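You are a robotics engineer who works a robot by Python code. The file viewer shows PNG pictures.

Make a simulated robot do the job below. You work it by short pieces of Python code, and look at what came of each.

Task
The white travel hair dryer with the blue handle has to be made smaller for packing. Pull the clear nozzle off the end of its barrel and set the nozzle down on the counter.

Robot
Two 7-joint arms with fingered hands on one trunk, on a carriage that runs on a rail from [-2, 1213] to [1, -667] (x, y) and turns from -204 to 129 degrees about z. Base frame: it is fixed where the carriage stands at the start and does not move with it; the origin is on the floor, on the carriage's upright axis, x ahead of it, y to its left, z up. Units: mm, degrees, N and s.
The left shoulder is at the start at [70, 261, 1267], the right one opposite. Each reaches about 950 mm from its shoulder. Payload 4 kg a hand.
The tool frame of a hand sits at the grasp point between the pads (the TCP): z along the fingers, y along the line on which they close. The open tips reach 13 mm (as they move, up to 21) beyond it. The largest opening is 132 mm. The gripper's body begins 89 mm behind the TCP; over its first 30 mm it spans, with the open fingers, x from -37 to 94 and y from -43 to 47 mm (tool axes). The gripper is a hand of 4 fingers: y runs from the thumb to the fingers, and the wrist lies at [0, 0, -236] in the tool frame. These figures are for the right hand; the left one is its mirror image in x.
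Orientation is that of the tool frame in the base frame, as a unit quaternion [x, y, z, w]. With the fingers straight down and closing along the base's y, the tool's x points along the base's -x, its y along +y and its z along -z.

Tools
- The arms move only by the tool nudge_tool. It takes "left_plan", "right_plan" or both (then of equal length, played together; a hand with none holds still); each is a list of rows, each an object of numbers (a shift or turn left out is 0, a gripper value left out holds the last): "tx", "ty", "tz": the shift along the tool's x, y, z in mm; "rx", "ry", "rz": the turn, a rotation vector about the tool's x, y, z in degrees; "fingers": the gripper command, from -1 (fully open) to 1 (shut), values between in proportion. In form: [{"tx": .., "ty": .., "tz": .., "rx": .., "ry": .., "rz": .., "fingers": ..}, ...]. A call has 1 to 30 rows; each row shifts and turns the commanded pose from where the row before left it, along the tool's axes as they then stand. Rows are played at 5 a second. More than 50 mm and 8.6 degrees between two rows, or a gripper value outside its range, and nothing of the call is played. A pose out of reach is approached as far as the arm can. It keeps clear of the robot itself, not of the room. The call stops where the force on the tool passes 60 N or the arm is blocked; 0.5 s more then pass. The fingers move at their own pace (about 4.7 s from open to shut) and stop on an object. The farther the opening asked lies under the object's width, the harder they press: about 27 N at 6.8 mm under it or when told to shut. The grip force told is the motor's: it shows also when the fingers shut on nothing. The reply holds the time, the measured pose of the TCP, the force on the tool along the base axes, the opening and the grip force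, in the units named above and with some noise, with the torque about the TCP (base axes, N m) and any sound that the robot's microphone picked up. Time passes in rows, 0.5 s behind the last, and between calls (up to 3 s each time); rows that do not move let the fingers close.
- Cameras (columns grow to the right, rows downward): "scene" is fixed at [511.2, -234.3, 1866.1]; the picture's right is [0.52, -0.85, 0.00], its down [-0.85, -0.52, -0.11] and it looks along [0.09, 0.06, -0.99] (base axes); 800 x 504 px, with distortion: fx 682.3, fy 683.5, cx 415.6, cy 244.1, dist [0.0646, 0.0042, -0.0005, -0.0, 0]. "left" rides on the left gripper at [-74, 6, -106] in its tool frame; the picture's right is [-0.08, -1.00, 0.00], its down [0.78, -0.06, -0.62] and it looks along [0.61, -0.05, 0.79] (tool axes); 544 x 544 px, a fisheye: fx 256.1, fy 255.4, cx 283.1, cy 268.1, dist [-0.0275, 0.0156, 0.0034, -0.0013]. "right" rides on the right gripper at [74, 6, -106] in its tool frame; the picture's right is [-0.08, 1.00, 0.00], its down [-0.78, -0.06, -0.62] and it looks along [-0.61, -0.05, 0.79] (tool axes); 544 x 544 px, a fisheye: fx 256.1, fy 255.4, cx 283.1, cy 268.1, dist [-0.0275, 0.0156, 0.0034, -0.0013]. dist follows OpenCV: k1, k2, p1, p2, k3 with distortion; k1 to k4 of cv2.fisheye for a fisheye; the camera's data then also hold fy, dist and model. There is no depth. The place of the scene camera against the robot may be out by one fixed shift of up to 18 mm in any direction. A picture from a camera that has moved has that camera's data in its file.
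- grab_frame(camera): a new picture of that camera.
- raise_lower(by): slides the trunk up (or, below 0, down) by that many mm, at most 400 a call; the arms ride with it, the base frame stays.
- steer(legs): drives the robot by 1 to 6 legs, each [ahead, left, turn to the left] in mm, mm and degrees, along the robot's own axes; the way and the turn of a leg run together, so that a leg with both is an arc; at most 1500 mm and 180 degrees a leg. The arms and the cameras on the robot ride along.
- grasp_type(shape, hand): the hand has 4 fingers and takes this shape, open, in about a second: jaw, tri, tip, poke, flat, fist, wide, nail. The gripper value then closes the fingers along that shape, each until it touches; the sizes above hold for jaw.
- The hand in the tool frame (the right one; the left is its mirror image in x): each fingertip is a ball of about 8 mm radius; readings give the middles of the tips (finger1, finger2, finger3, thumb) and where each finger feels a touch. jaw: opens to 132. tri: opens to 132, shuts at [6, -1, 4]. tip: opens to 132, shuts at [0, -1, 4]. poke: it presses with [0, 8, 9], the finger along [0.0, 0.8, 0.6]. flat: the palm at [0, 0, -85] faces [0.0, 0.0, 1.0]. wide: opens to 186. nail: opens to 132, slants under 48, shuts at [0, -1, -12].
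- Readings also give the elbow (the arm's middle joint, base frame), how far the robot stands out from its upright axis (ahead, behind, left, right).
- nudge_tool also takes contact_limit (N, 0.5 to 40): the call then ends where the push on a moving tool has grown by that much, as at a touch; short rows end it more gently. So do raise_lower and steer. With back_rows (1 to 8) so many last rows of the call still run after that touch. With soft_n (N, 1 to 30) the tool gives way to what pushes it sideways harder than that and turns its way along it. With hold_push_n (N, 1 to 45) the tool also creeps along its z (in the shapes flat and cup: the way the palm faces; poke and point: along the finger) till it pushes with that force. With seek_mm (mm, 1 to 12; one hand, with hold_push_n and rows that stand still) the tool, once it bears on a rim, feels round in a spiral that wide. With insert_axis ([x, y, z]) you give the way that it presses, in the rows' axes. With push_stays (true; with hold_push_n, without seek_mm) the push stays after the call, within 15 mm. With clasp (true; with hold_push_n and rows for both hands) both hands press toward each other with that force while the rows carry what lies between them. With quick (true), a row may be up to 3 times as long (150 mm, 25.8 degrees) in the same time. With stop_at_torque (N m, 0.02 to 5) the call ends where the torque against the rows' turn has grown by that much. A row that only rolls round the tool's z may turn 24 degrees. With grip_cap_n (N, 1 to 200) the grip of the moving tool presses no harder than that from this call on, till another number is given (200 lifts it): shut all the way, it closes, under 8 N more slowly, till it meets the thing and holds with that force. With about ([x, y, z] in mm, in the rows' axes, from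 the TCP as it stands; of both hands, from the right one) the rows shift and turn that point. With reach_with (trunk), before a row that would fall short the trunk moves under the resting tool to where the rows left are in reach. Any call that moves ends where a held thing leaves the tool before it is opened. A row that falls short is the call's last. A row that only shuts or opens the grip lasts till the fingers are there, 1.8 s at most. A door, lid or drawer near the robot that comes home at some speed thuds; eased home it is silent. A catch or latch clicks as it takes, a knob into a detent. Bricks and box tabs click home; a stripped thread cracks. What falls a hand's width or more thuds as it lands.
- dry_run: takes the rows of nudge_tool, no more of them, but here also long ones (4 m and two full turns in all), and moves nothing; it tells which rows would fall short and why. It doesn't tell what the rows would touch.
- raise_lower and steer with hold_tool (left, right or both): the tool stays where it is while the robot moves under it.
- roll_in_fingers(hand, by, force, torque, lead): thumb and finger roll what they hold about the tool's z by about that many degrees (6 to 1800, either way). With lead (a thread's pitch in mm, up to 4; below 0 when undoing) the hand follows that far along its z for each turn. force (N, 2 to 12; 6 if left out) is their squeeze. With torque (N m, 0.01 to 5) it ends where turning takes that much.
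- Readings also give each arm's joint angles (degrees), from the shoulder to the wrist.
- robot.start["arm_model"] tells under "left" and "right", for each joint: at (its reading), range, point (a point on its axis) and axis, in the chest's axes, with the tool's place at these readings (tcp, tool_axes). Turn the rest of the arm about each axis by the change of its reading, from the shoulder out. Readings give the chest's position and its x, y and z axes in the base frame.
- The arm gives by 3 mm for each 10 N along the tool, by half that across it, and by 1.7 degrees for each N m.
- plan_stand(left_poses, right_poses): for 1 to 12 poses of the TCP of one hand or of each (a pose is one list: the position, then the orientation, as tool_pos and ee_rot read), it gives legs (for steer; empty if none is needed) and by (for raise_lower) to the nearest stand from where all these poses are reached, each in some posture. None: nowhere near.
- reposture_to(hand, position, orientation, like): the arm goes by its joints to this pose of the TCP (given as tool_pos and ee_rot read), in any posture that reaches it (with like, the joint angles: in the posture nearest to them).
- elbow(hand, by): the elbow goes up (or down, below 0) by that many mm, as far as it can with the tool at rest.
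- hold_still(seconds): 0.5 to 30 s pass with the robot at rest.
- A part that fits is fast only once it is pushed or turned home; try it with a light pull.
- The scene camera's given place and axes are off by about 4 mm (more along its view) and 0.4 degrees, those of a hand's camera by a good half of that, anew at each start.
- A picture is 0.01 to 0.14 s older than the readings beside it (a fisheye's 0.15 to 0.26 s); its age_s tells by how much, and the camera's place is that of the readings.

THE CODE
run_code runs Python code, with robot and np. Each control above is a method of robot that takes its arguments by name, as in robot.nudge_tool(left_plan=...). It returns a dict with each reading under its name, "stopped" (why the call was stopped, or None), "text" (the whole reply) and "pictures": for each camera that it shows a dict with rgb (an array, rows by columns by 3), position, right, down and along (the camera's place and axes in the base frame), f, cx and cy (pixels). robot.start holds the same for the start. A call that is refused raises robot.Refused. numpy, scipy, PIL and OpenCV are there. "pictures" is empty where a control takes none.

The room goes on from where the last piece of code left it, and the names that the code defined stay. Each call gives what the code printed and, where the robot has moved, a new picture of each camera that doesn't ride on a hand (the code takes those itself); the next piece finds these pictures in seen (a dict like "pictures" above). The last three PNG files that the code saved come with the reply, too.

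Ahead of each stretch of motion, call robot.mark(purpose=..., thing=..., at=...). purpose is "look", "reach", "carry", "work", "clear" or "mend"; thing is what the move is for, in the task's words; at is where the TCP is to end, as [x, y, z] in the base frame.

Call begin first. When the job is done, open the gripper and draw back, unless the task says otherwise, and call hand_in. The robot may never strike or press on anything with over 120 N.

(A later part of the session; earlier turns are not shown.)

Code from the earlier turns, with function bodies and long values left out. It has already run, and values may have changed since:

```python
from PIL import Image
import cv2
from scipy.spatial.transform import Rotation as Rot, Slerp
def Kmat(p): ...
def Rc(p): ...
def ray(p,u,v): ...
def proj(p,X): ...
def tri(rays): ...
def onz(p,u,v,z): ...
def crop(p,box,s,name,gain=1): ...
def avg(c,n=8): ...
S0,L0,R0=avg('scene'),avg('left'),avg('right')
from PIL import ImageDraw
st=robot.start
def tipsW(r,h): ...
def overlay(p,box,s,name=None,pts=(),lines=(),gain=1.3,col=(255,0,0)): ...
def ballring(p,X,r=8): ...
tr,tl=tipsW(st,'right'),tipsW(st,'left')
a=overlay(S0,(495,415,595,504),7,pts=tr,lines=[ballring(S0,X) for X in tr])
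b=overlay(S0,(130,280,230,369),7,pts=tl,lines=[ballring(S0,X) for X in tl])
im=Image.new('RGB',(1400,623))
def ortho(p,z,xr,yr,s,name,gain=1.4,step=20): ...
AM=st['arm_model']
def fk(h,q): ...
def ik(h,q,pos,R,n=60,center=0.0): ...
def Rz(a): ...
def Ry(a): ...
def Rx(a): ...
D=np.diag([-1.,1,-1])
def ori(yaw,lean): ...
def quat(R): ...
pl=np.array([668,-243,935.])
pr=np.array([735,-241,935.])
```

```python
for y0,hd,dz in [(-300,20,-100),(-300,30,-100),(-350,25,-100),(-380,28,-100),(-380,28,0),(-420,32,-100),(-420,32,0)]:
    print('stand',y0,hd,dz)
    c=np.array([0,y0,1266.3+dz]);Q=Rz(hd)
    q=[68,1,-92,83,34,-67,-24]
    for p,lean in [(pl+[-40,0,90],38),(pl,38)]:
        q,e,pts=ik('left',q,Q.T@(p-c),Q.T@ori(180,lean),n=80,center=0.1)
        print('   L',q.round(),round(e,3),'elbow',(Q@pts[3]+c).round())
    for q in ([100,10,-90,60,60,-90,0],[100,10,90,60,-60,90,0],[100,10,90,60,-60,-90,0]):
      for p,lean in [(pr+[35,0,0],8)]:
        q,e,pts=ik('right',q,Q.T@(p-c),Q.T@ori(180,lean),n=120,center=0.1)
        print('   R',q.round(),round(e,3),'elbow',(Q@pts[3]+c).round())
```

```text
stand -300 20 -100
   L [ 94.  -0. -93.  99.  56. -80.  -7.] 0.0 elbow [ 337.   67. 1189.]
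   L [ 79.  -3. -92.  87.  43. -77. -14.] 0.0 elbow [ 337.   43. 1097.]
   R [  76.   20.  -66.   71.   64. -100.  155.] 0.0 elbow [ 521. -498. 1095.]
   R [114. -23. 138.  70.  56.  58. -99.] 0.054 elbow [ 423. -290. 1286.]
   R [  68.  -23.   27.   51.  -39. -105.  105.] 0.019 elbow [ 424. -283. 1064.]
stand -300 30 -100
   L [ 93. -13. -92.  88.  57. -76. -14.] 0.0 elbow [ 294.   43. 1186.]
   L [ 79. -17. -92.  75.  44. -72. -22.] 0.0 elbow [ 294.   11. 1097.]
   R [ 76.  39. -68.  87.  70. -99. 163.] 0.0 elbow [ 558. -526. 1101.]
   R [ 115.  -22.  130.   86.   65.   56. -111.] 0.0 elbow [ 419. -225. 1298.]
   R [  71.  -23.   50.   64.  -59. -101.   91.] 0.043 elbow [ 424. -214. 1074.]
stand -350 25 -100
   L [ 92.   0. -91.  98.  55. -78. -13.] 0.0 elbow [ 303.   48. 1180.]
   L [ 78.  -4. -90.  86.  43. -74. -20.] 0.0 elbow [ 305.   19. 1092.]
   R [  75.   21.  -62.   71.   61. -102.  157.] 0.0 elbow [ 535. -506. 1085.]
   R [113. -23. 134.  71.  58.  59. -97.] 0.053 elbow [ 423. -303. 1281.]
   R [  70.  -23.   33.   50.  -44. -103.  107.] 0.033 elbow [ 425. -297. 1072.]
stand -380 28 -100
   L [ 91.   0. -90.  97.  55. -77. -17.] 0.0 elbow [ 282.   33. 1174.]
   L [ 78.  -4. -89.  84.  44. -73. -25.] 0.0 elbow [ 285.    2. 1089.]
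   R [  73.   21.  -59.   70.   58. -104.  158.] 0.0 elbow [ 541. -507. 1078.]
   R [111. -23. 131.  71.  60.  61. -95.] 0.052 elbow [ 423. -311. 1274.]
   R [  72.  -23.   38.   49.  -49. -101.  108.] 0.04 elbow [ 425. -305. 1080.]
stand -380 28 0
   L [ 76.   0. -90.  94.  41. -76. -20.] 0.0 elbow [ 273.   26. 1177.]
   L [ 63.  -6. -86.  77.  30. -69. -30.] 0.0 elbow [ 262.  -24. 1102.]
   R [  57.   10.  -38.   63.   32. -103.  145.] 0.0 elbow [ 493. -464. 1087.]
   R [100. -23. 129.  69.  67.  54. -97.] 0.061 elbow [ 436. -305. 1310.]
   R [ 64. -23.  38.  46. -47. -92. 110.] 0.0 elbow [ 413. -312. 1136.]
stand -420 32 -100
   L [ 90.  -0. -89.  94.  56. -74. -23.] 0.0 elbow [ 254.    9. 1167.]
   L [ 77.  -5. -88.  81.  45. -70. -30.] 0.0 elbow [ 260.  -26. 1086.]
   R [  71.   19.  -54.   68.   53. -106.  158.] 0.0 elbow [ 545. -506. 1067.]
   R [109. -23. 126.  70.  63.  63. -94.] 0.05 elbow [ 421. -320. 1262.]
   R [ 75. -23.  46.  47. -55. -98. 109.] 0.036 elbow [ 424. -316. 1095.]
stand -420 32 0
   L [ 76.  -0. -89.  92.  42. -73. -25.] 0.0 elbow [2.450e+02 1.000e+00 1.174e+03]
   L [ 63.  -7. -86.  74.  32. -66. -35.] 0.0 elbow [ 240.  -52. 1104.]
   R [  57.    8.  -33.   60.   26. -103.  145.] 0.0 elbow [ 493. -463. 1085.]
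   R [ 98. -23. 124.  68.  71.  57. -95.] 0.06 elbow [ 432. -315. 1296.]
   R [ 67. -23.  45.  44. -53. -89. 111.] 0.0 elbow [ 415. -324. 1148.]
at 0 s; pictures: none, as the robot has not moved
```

```python
robot.mark(purpose='reach',thing='barrel of the hair dryer',at=[666,-243,938])
r=robot.steer(legs=[[-92.3,-372.5,28]])
print(r['text'])
S1,L1,R1=avg('scene',4),avg('left',4),avg('right',6)
crop(L1,(0,0,544,544),2,'l.png',1.2);crop(R1,(0,0,544,544),2,'r.png',1.2)
```

```text
t: 2.9
left_tool_pos: [358.8, -182.8, 1249.5]
left_ee_rot: [-0.24, 0.971, -0.001, 0.0]
left_contact_force: [0.4, 0.1, 0.3]
left_wrist_torque: [0.01, 0.01, 0.03]
left_gripper_width: 131.9
left_grasp_force: 0.0
left_shape: jaw
left_fingertips: [[-22.7, 74.2, 5.6], [-0.4, 74.1, 5.3], [23.1, 74.5, 5.3], [0.3, -76.1, 4.6]]
left_joint angles: [97.9, 12.6, -58.3, 117.1, 114.0, -115.2, -157.9]
left_elbow: [237.5, 102.7, 1336.9]
right_tool_pos: [632.8, -597.6, 1150.7]
right_ee_rot: [-0.24, 0.971, 0.0, 0.001]
right_contact_force: [-0.9, -0.1, -0.3]
right_wrist_torque: [0.01, 0.0, -0.02]
right_gripper_width: 132.0
right_grasp_force: 0.0
right_shape: jaw
right_fingertips: [[23.1, 74.3, 5.2], [-0.1, 73.4, 5.6], [-23.6, 73.9, 5.0], [0.4, -75.0, 4.5]]
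right_joint angles: [-12.5, 141.1, -15.9, 101.4, -38.4, 58.7, 84.3]
right_elbow: [377.7, -750.5, 1536.5]
trunk travel left (down, up): [-744.0, 196.0]
robot x, y, heading: [0.2, -379.7, 27.7]
stands out: [945.0, 338.0, 1654.0, 600.0]
chest position: [0.6, -381.9, 1266.8]
chest axes: [[0.8851, 0.4655, 0.0003], [-0.4655, 0.8851, 0.0008], [0.0001, -0.0008, 1.0]]
at 3 s; pictures: scene, l.png, r.png
```

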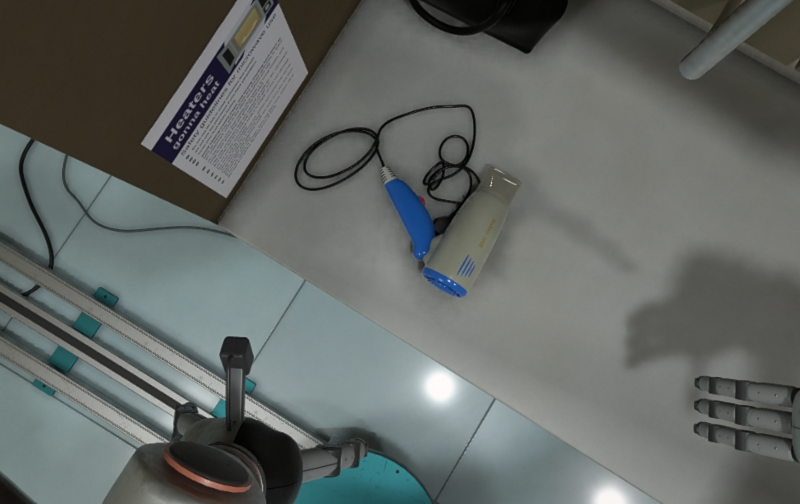

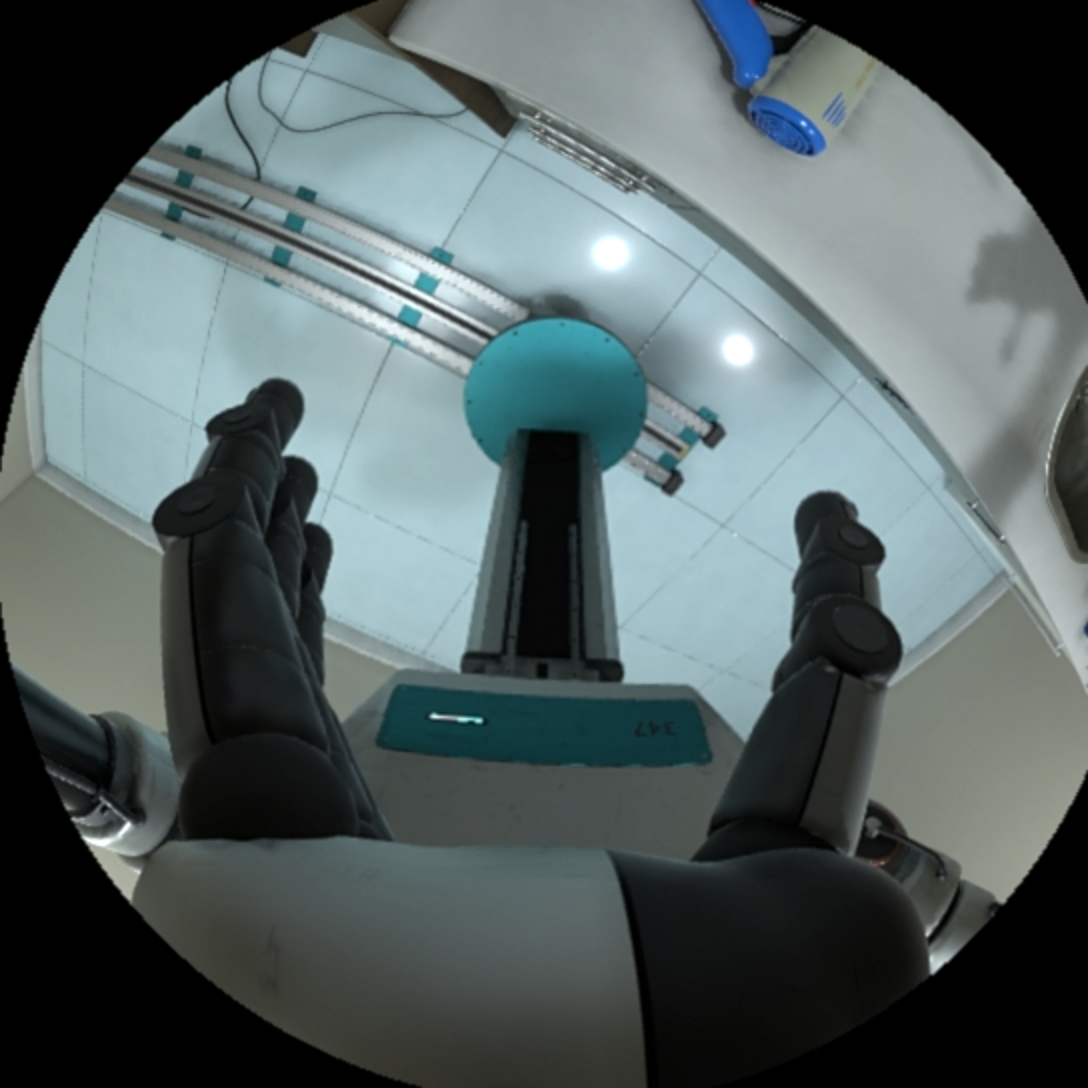

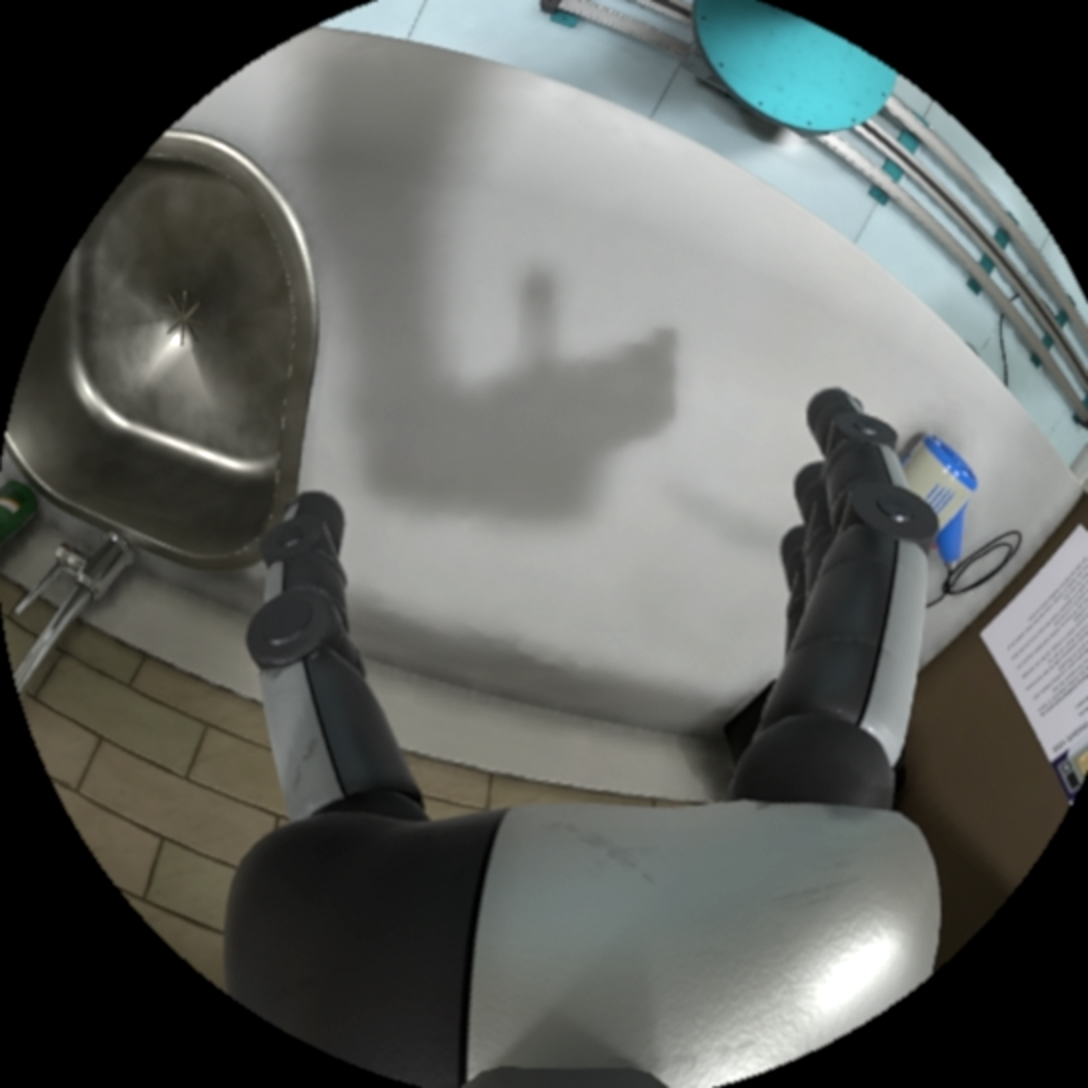

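```python
def pose(r,h): return np.array(r[h+'_tool_pos'],float),Rot.from_quat(r[h+'_ee_rot']).as_matrix()
def mkrows(p0,R0_,poses,widths=None):
    rows=[];p,R=p0,R0_
    for i,(p1,R1_) in enumerate(poses):
        d=R.T@(p1-p);w=Rot.from_matrix(R.T@R1_).as_rotvec(degrees=True)
        row=dict(zip(['tx','ty','tz','rx','ry','rz'],map(float,np.r_[d,w])))
        if widths is not None and widths[i] is not None: row['fingers']=float(np.clip(1-2*widths[i]/132,-1,1))
        rows.append(row);p,R=p1,R1_
    return rows
def ease(n,k=2):
    v=np.minimum(1,np.minimum(np.arange(1,n+1),np.arange(n,0,-1))/(k+1));return np.cumsum(v)/v.sum()
def bez(cp,s):
    cp=[np.array(c,float) for c in cp]
    while len(cp)>1: cp=[a+(b-a)*s for a,b in zip(cp[:-1],cp[1:])]
    return cp[0]
def show(r,hs=('left','right')):
    print('stopped:',r['stopped'])
    for l in r['text'].split('\n'):
        if any(l.startswith(x) for x in('chest','stands','trunk','robot x')): continue
        if (l.startswith('left_') and 'left' not in hs) or (l.startswith('right_') and 'right' not in hs): continue
        print(l)
print('stripes',tri([ray(S0,466,266),ray(L0,461,65),ray(L1,418,54),ray(R1,469,248.5)]))
p0,Q0=pose(r,'left')
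tgt=np.array([640,-243,1030.])
poses=[(bez([p0,[540,-235,1180],tgt],s),ori(27.7+(180-27.7)*s,33*s)) for s in ease(22)]
rows=mkrows(p0,Q0,poses,[None]*14+[96]*8)
print(max(np.linalg.norm([w['rx'],w['ry'],w['rz']]) for w in rows))
d=robot.dry_run(left_plan=rows);print(d['text'])
if 'every row is in reach' in d['text']:
    r=robot.nudge_tool(left_plan=rows);show(r,['left'])
    L2=avg('left',6);crop(L2,(0,0,544,544),2,'l.png',1.2)
```

```text
stripes (array([ 612.6, -259.4,  963.8]), [8.1, 2.7, 4.1, 4.3])
7.791451481823617
every row is in reach
left fingertips at the last pose, as now bent (base frame): [[623.0, -316.0, 1013.0], [643.0, -316.0, 1026.0], [662.0, -316.0, 1038.0], [642.0, -166.0, 1027.0]]
stopped: None
t: 7.7
left_tool_pos: [639.0, -241.0, 1030.2]
left_ee_rot: [0.959, -0.001, 0.283, -0.002]
left_contact_force: [0.2, 0.0, 0.2]
left_wrist_torque: [0.0, 0.0, 0.01]
left_gripper_width: 95.6
left_grasp_force: 0.1
left_shape: jaw
left_fingertips: [[-22.9, 56.4, 5.9], [-0.3, 56.3, 5.6], [22.9, 55.5, 6.6], [0.1, -58.2, 3.4]]
left_joint angles: [81.1, -1.9, -91.3, 89.1, 50.9, -75.2, -22.4]
left_elbow: [287.4, 15.4, 1206.2]
left joints allow a turn about the tool's z of: [170.0, -180.0]
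at 8 s; pictures: scene, l.png
```

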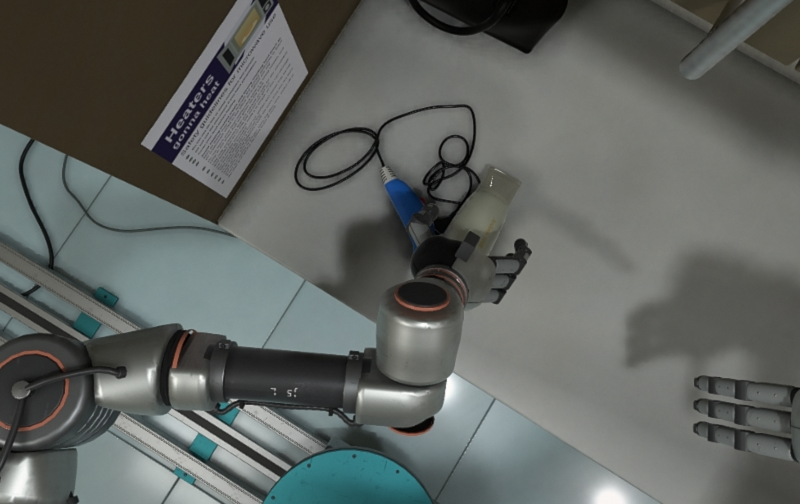

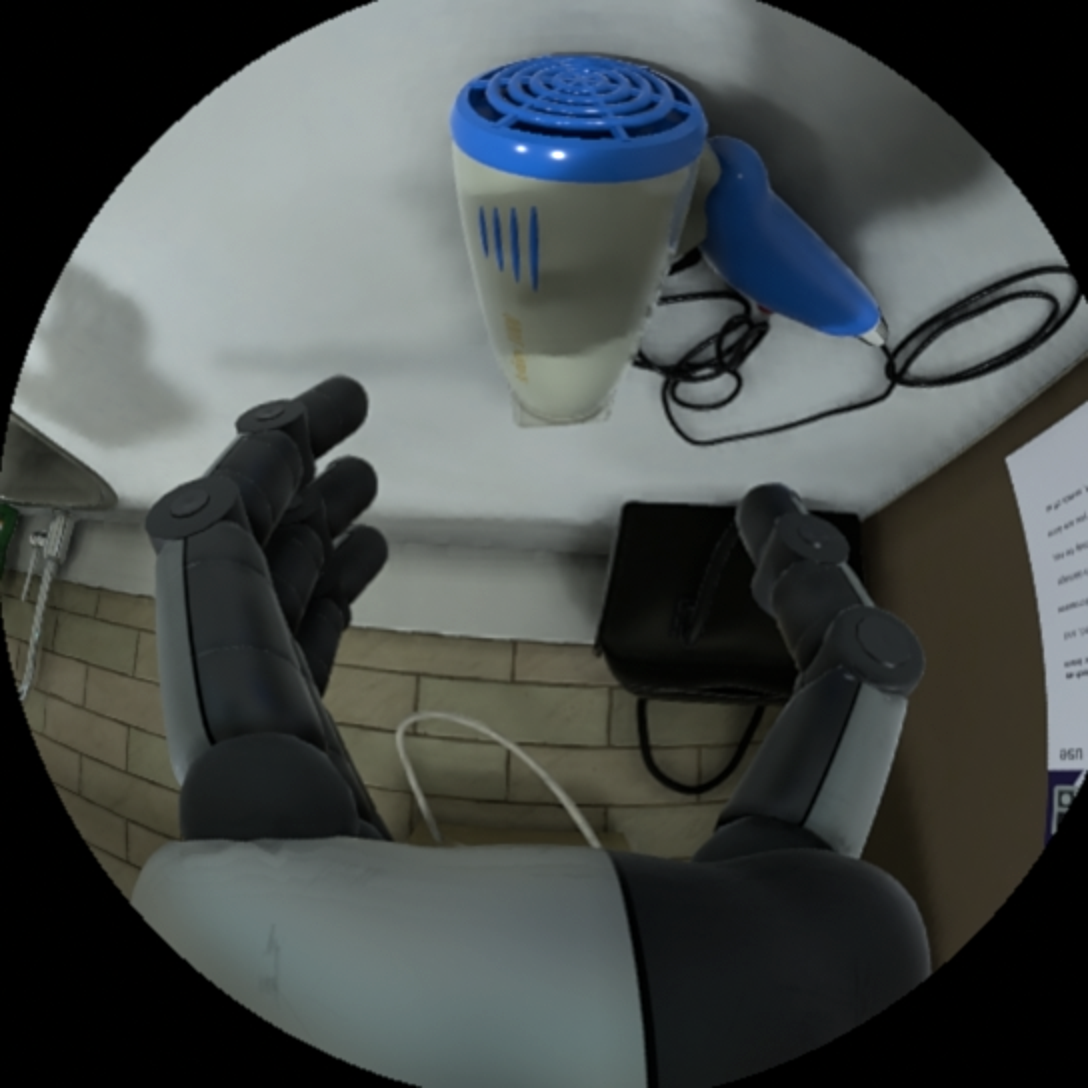

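```python
def gridcrop(p,box,s,gain=1.3,step=10):
    im=overlay(p,box,s,gain=gain);d=ImageDraw.Draw(im,'RGBA')
    for u in range((box[0]//step+1)*step,box[2],step):
        x=(u+0.5-box[0])*s;d.line([(x,0),(x,im.height)],fill=(255,0,0,70));d.text((x+2,2),str(u),fill=(255,255,0))
    for v in range((box[1]//step+1)*step,box[3],step):
        y=(v+0.5-box[1])*s;d.line([(0,y),(im.width,y)],fill=(255,0,0,70));d.text((2,y+2),str(v),fill=(255,255,0))
    return im
def hcat(ims,name):
    im=Image.new('RGB',(sum(i.width for i in ims),max(i.height for i in ims)));x=0
    for i in ims: im.paste(i,(x,0));x+=i.width
    im.save(name)
hcat([gridcrop(S0,(415,240,485,305),10),gridcrop(L1,(365,20,435,85),10)],'a.png')
hcat([gridcrop(R1,(445,205,515,305),10),gridcrop(L0,(410,40,480,105),10)],'b.png')
gridcrop(L2,(215,15,455,235),5).save('c.png')
```

```text
at 8 s; pictures: a.png, b.png, c.png
```

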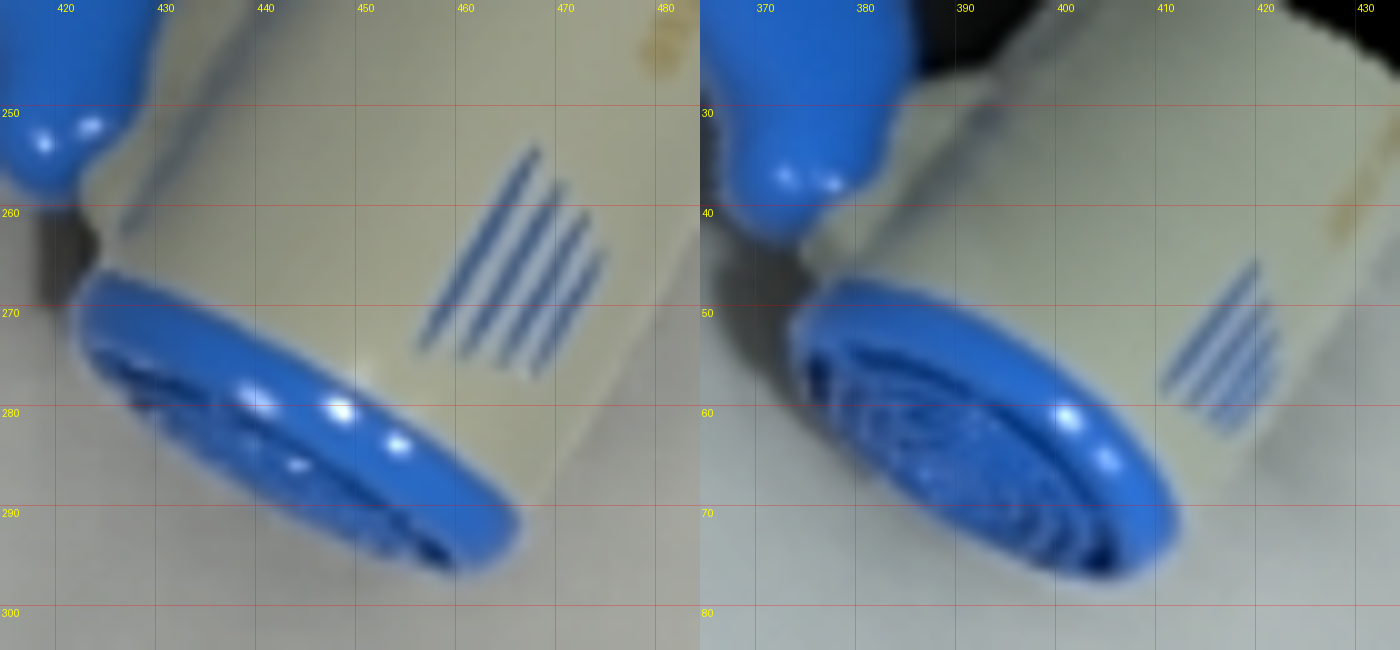

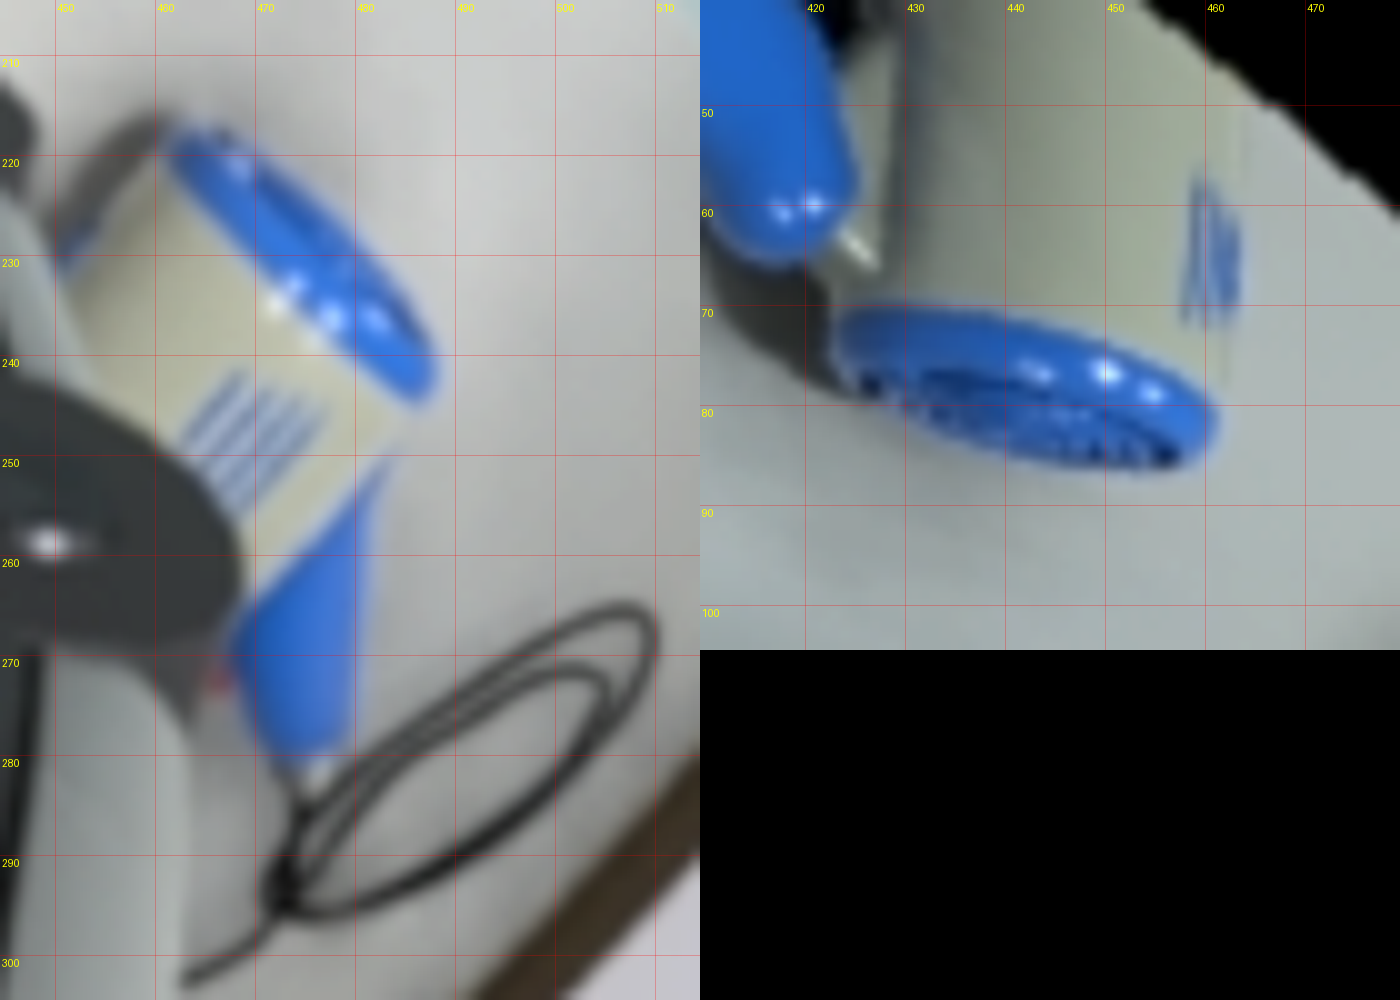

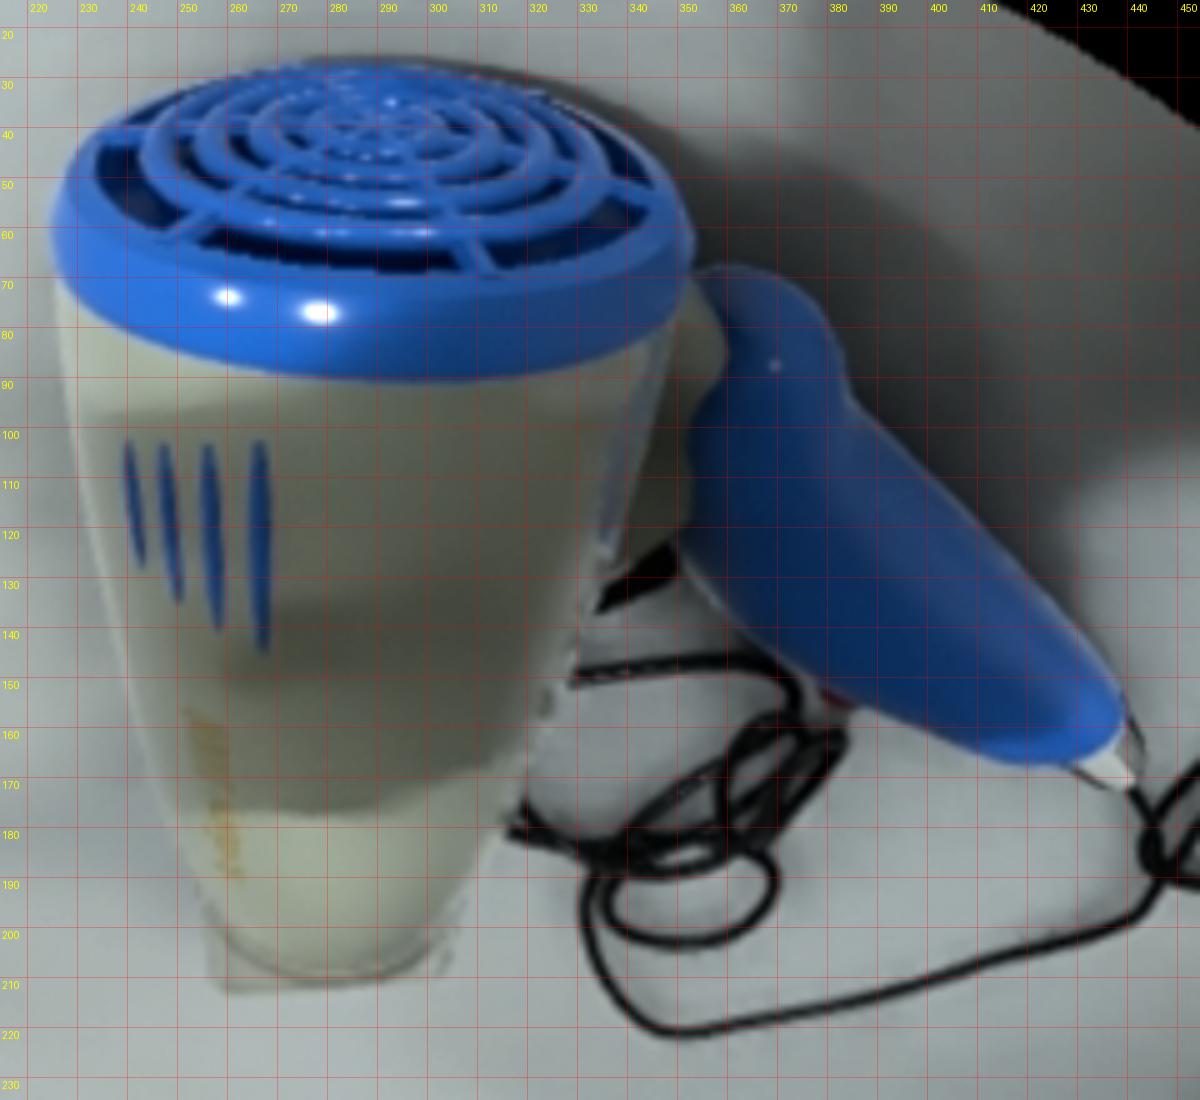

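```python
from scipy.optimize import least_squares
V={'S0':S0,'L0':L0,'L1':L1,'L2':L2,'R0':R0,'R1':R1}
OB={'s1r':{'S0':(456.3,275),'L0':(458,72),'L1':(410.5,59.2),'L2':(266.5,102.5),'R1':(477,245.2)},
's1f':{'S0':(468.2,253.8),'L0':(459.5,57),'L1':(420.3,45.5),'L2':(267.2,145.8)},
's4r':{'S0':(467.6,277.2),'L1':(417,63),'L2':(240,102.5),'R1':(468.8,241.3)},
's4f':{'S0':(475,264.3),'L1':(422.7,55),'L2':(243.2,128.8),'R1':(461.8,249.8)},
'grille':{'S0':(441.7,286),'L1':(390.5,65.5),'L2':(290,39)},
'root':{'S0':(383.4,166.2),'L0':(355,4.8),'L2':(440.3,171.5)},
'apex':{'S0':(469.5,106.3),'L2':(348,220.8)},
'nzR':{'S0':(521.3,182.3),'L2':(258,212)},
'nzL':{'S0':(490,166.3),'L2':(303,209.5)},
'cross':{'S0':(378,140),'L2':(444,183),'R1':(473,292),'R0':(480,270)},
'poster3':{'S0':(308,72.5),'R0':(513,282),'R1':(490,317),'L2':(502.5,229.5)},
'poster1':{'S0':(226.3,197.3),'L0':(247,74.5)},
'poster2':{'S0':(141,143.5),'L0':(166,30)},
'bag':{'S0':(529,52.5),'L2':(312,251)},
}
OB.pop('bag')
def corr(p,c):
    q=dict(p);R=Rc(p);q['position']=p['position']+R@c[:3];R=R@Rot.from_rotvec(c[3:],degrees=True).as_matrix()
    q['right'],q['down'],q['along']=R.T;return q
def bundle(V,OB,verbose=True):
    vs=list(V);ns=list(OB)
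    X0=[tri([ray(V[v],*uv) for v,uv in OB[n].items()])[0] for n in ns]
    def un(x):
        C={k:x[6*i:6*i+6] for i,k in enumerate('SLR')};E=x[18:18+6*len(vs)].reshape(-1,6)
        return C,E,{v:corr(V[v],C[v[0]]+E[i]) for i,v in enumerate(vs)},x[18+6*len(vs):].reshape(-1,3)
    def f(x):
        C,E,W,X=un(x)
        res=[C['S']/[10,10,10,.4,.4,.4],C['L']/[2,2,2.5,.25,.25,.25],C['R']/[2,2,2.5,.25,.25,.25],(E/[.8,.8,.8,.12,.12,.12]).ravel()]
        for i,n in enumerate(ns):
            for v,uv in OB[n].items(): res.append((proj(W[v],X[i])[0]-uv)/0.7)
        return np.concatenate(res)
    s=least_squares(f,np.r_[np.zeros(18+6*len(vs)),np.ravel(X0)],loss='soft_l1')
    C,E,W,X=un(s.x)
    if verbose:
        print({k:c.round(2) for k,c in C.items()})
        for i,n in enumerate(ns): print(n,X[i].round(1),{v:round(float(np.linalg.norm(proj(W[v],X[i])[0]-uv)),1) for v,uv in OB[n].items()})
    return C,W,dict(zip(ns,X))
C,W,X=bundle(V,OB)
ortho(W['S0'],X['grille'][2],(540,820),(-340,-60),4,'o.png')
```

```text
{'S': array([ 6.36, -5.22, -4.39, -0.14, -0.02, -0.52]), 'L': array([ 0.15, -0.56,  3.3 , -0.01, -0.02, -0.05]), 'R': array([ 0.9 , -0.55, -2.39,  0.06,  0.09, -0.01])}
s1r [ 595.6 -254.3  967.3] {'S0': 0.6, 'L0': 0.4, 'L1': 0.5, 'L2': 0.0, 'R1': 0.8}
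s1f [ 626.7 -253.2  967. ] {'S0': 0.5, 'L0': 1.4, 'L1': 0.2, 'L2': 0.2}
s4r [ 601.4 -268.7  959.1] {'S0': 0.3, 'L1': 0.2, 'L2': 0.1, 'R1': 0.2}
s4f [ 621.4 -268.1  958.1] {'S0': 0.3, 'L1': 0.2, 'L2': 0.2, 'R1': 0.3}
grille [ 574.3 -245.6  926.9] {'S0': 0.2, 'L1': 1.7, 'L2': 0.4}
root [676.9 -85.2 910.5] {'S0': 0.3, 'L0': 0.4, 'L2': 0.1}
apex [ 821.3 -143.   896.8] {'S0': 0.0, 'L2': 0.0}
nzR [ 755.2 -263.8  934.4] {'S0': 0.3, 'L2': 0.2}
nzL [ 753.1 -215.8  928.8] {'S0': 0.3, 'L2': 0.3}
cross [706.6 -54.7 897.1] {'S0': 1.4, 'L2': 0.4, 'R1': 1.5, 'R0': 1.9}
poster3 [732.9  75.1 925.5] {'S0': 0.1, 'R0': 0.5, 'R1': 0.2, 'L2': 0.2}
poster1 [521.6  71.2 937.1] {'S0': 0.2, 'L0': 0.2}
poster2 [ 521.3   72.3 1226.3] {'S0': 0.1, 'L0': 0.0}
at 8 s; pictures: o.png
```

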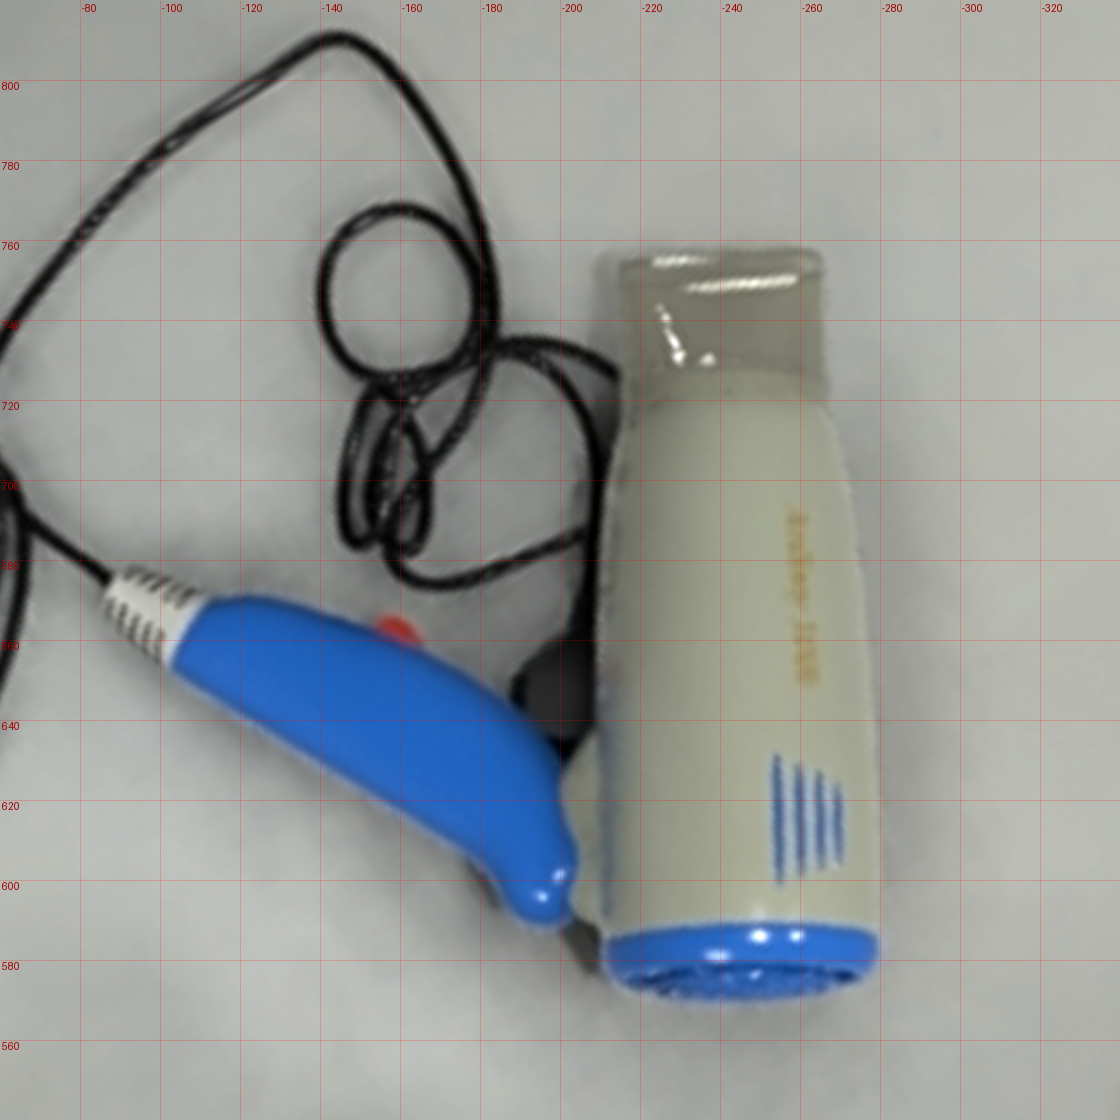

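```python
p0,Q0=pose(r,'left')
GL=np.array([667,-242.7,935.]);QL=Rz(1.7)@ori(180,33)
robot.mark(purpose='reach',thing='barrel of the hair dryer',at=GL.tolist())
def sl(A,B,s): return A@Rot.from_rotvec(Rot.from_matrix(A.T@B).as_rotvec()*s).as_matrix()
poses=[(bez([p0,GL+[-4,0,50],GL],s),sl(Q0,QL,s)) for s in ease(8)]
rows=mkrows(p0,Q0,poses,[88]*8)
d=robot.dry_run(left_plan=rows);print(d['text'])
if 'every row is in reach' in d['text']:
    r=robot.nudge_tool(left_plan=rows);show(r,['left'])
    L3=avg('left',4);crop(L3,(0,0,544,544),2,'l.png',1.2)
    S3=avg('scene',4);crop(S3,(350,130,560,320),5,'z.png',1.3)
```

```text
every row is in reach
left fingertips at the last pose, as now bent (base frame): [[654.0, -300.0, 917.0], [673.0, -299.0, 930.0], [692.0, -299.0, 942.0], [669.0, -186.0, 931.0]]
stopped: None
t: 9.5
left_tool_pos: [667.9, -244.5, 935.2]
left_ee_rot: [0.959, 0.014, 0.284, -0.005]
left_contact_force: [-0.1, 0.0, -0.5]
left_wrist_torque: [0.01, -0.05, 0.0]
left_gripper_width: 87.3
left_grasp_force: 0.0
left_shape: jaw
left_fingertips: [[-23.1, 52.4, 5.9], [0.1, 52.3, 6.5], [23.0, 52.2, 6.3], [0.2, -54.8, 3.0]]
left_joint angles: [73.6, -6.6, -97.4, 75.6, 44.7, -65.5, -22.7]
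left_elbow: [284.5, -17.6, 1160.2]
left joints allow a turn about the tool's z of: [180.0, -150.0]
at 10 s; pictures: scene, l.png, z.png
```

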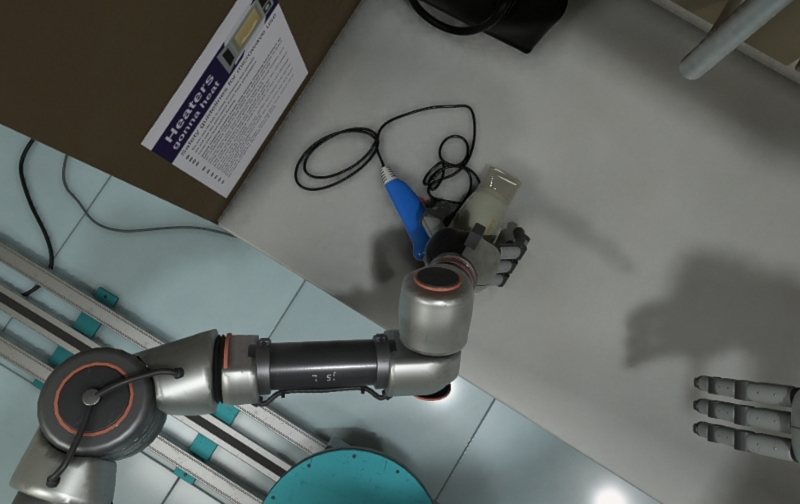

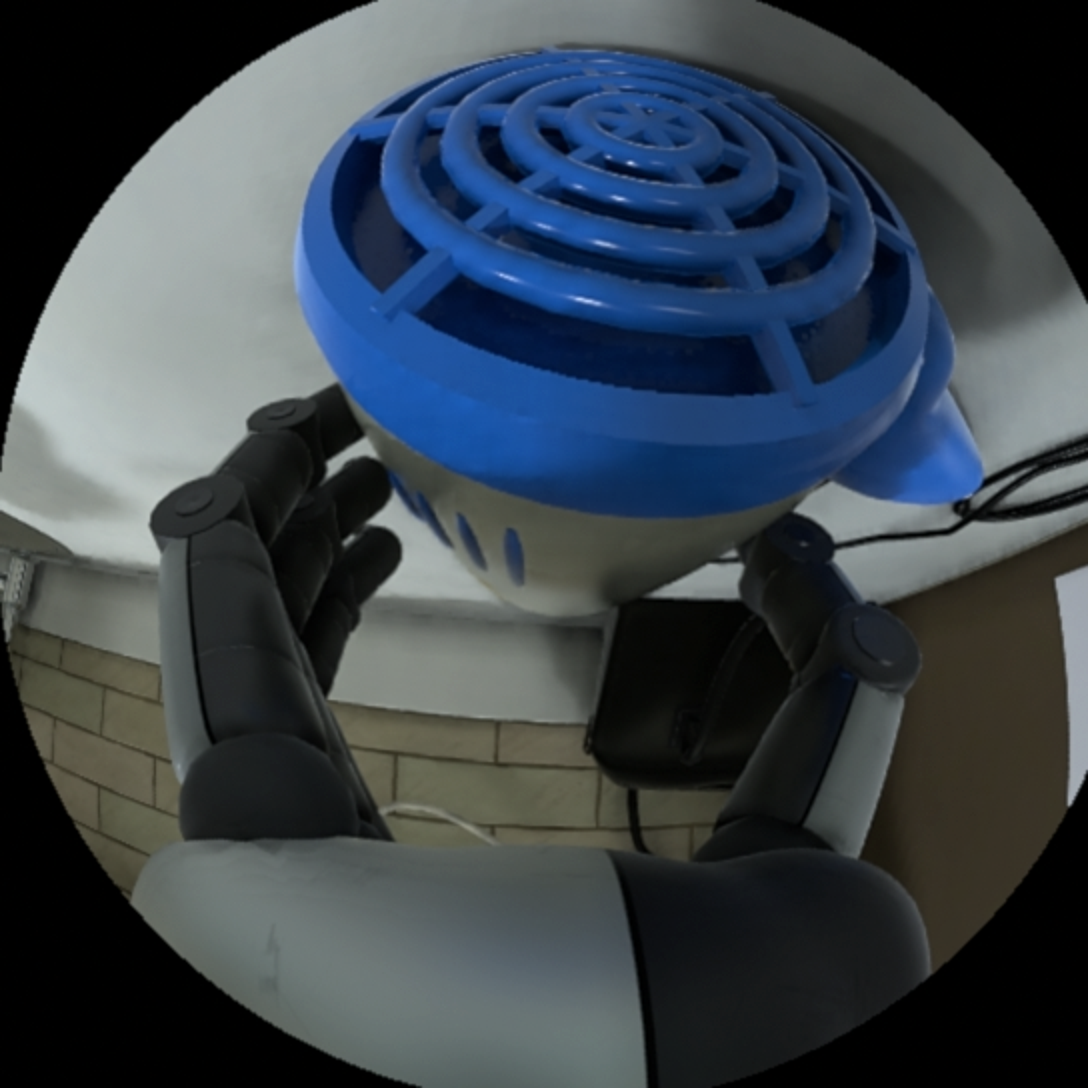

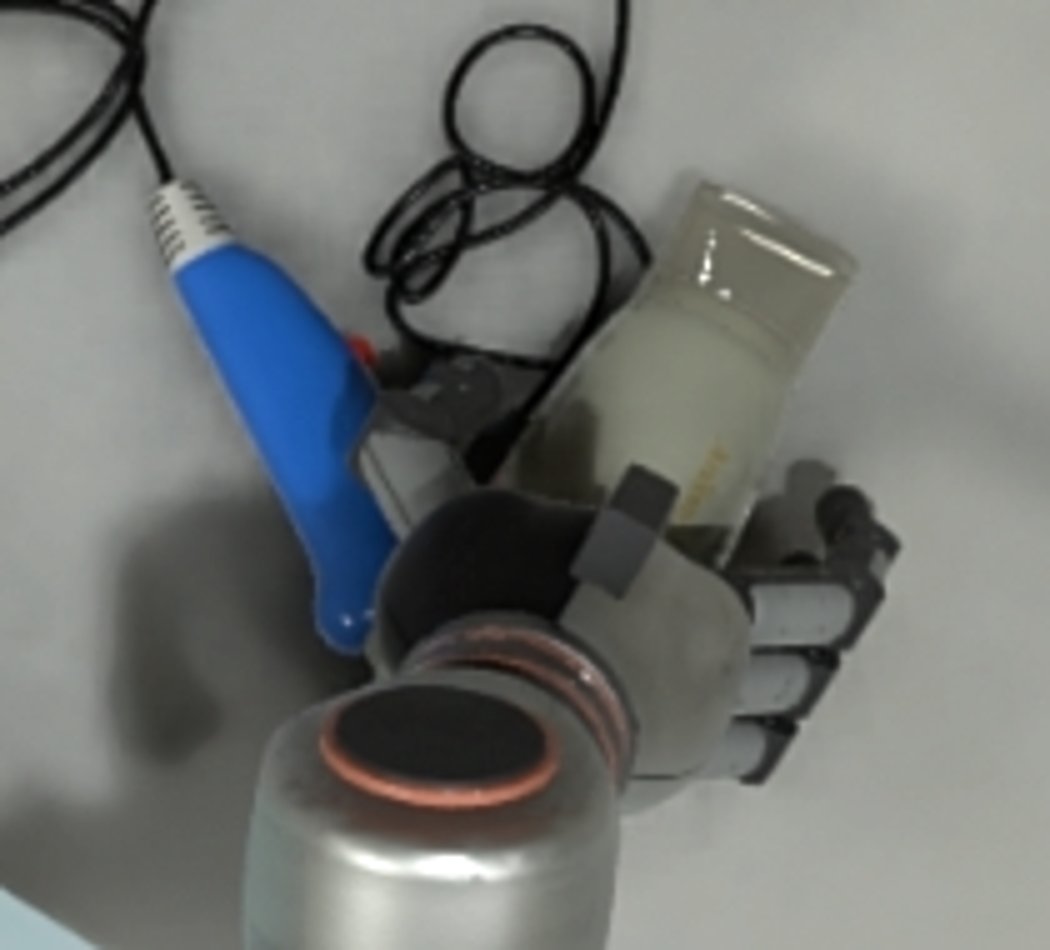

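```python
robot.mark(purpose='reach',thing='barrel of the hair dryer',at=GL.tolist())
rL3=r
r=robot.nudge_tool(left_plan=[{'fingers':1}],grip_cap_n=26);show(r,['left'])
L4=avg('left',4);crop(L4,(0,0,544,544),2,'l.png',1.2)
S4=avg('scene',6);crop(S4,(350,130,560,320),5,'z.png',1.3)
# small block on the back of the hand, in the tool frame
Sc=W['S0']
def toolray(p,uv,pos,q):
    o,d=ray(p,*uv);R=Rot.from_quat(q).as_matrix();return R.T@(o-np.array(pos)),R.T@d
for z in (1040,1060,1080,1100): 
    Xs=onz(Sc,481.6,225.6,z);print(Xs,(QL.T@(Xs-GL)).round())
```

```text
stopped: None
t: 12.1
left_tool_pos: [668.1, -244.4, 934.9]
left_ee_rot: [0.958, 0.012, 0.286, -0.005]
left_contact_force: [0.9, -0.2, 0.1]
left_mean force: [-0.21, 0.01, 0.1]
left_wrist_torque: [0.0, -0.06, -0.02]
left_gripper_width: 50.6
left_grasp_force: 26.2
left_shape: jaw
left_fingertips: [[-22.9, 29.4, 5.0], [-0.1, 32.1, 4.7], [23.6, 27.5, 5.1], [0.0, -37.6, 3.1]]
left_touch: [[-22.7, 24.4, 2.8], [1.2, 26.5, 3.0], [21.4, 23.4, 7.3], [-1.3, -32.2, 3.1]]
left_joint angles: [73.6, -6.5, -97.5, 75.6, 44.6, -65.4, -22.6]
left_elbow: [284.5, -17.6, 1160.2]
left joints allow a turn about the tool's z of: [180.0, -150.0]
[ 656.7 -247.5 1040. ] [ 48.   4. -94.]
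[ 653.4 -247.3 1060. ] [  57.    4. -112.]
[ 650.1 -247.  1080. ] [  65.    4. -131.]
[ 646.7 -246.8 1100. ] [  73.    3. -149.]
at 12 s; pictures: scene, l.png, z.png
```

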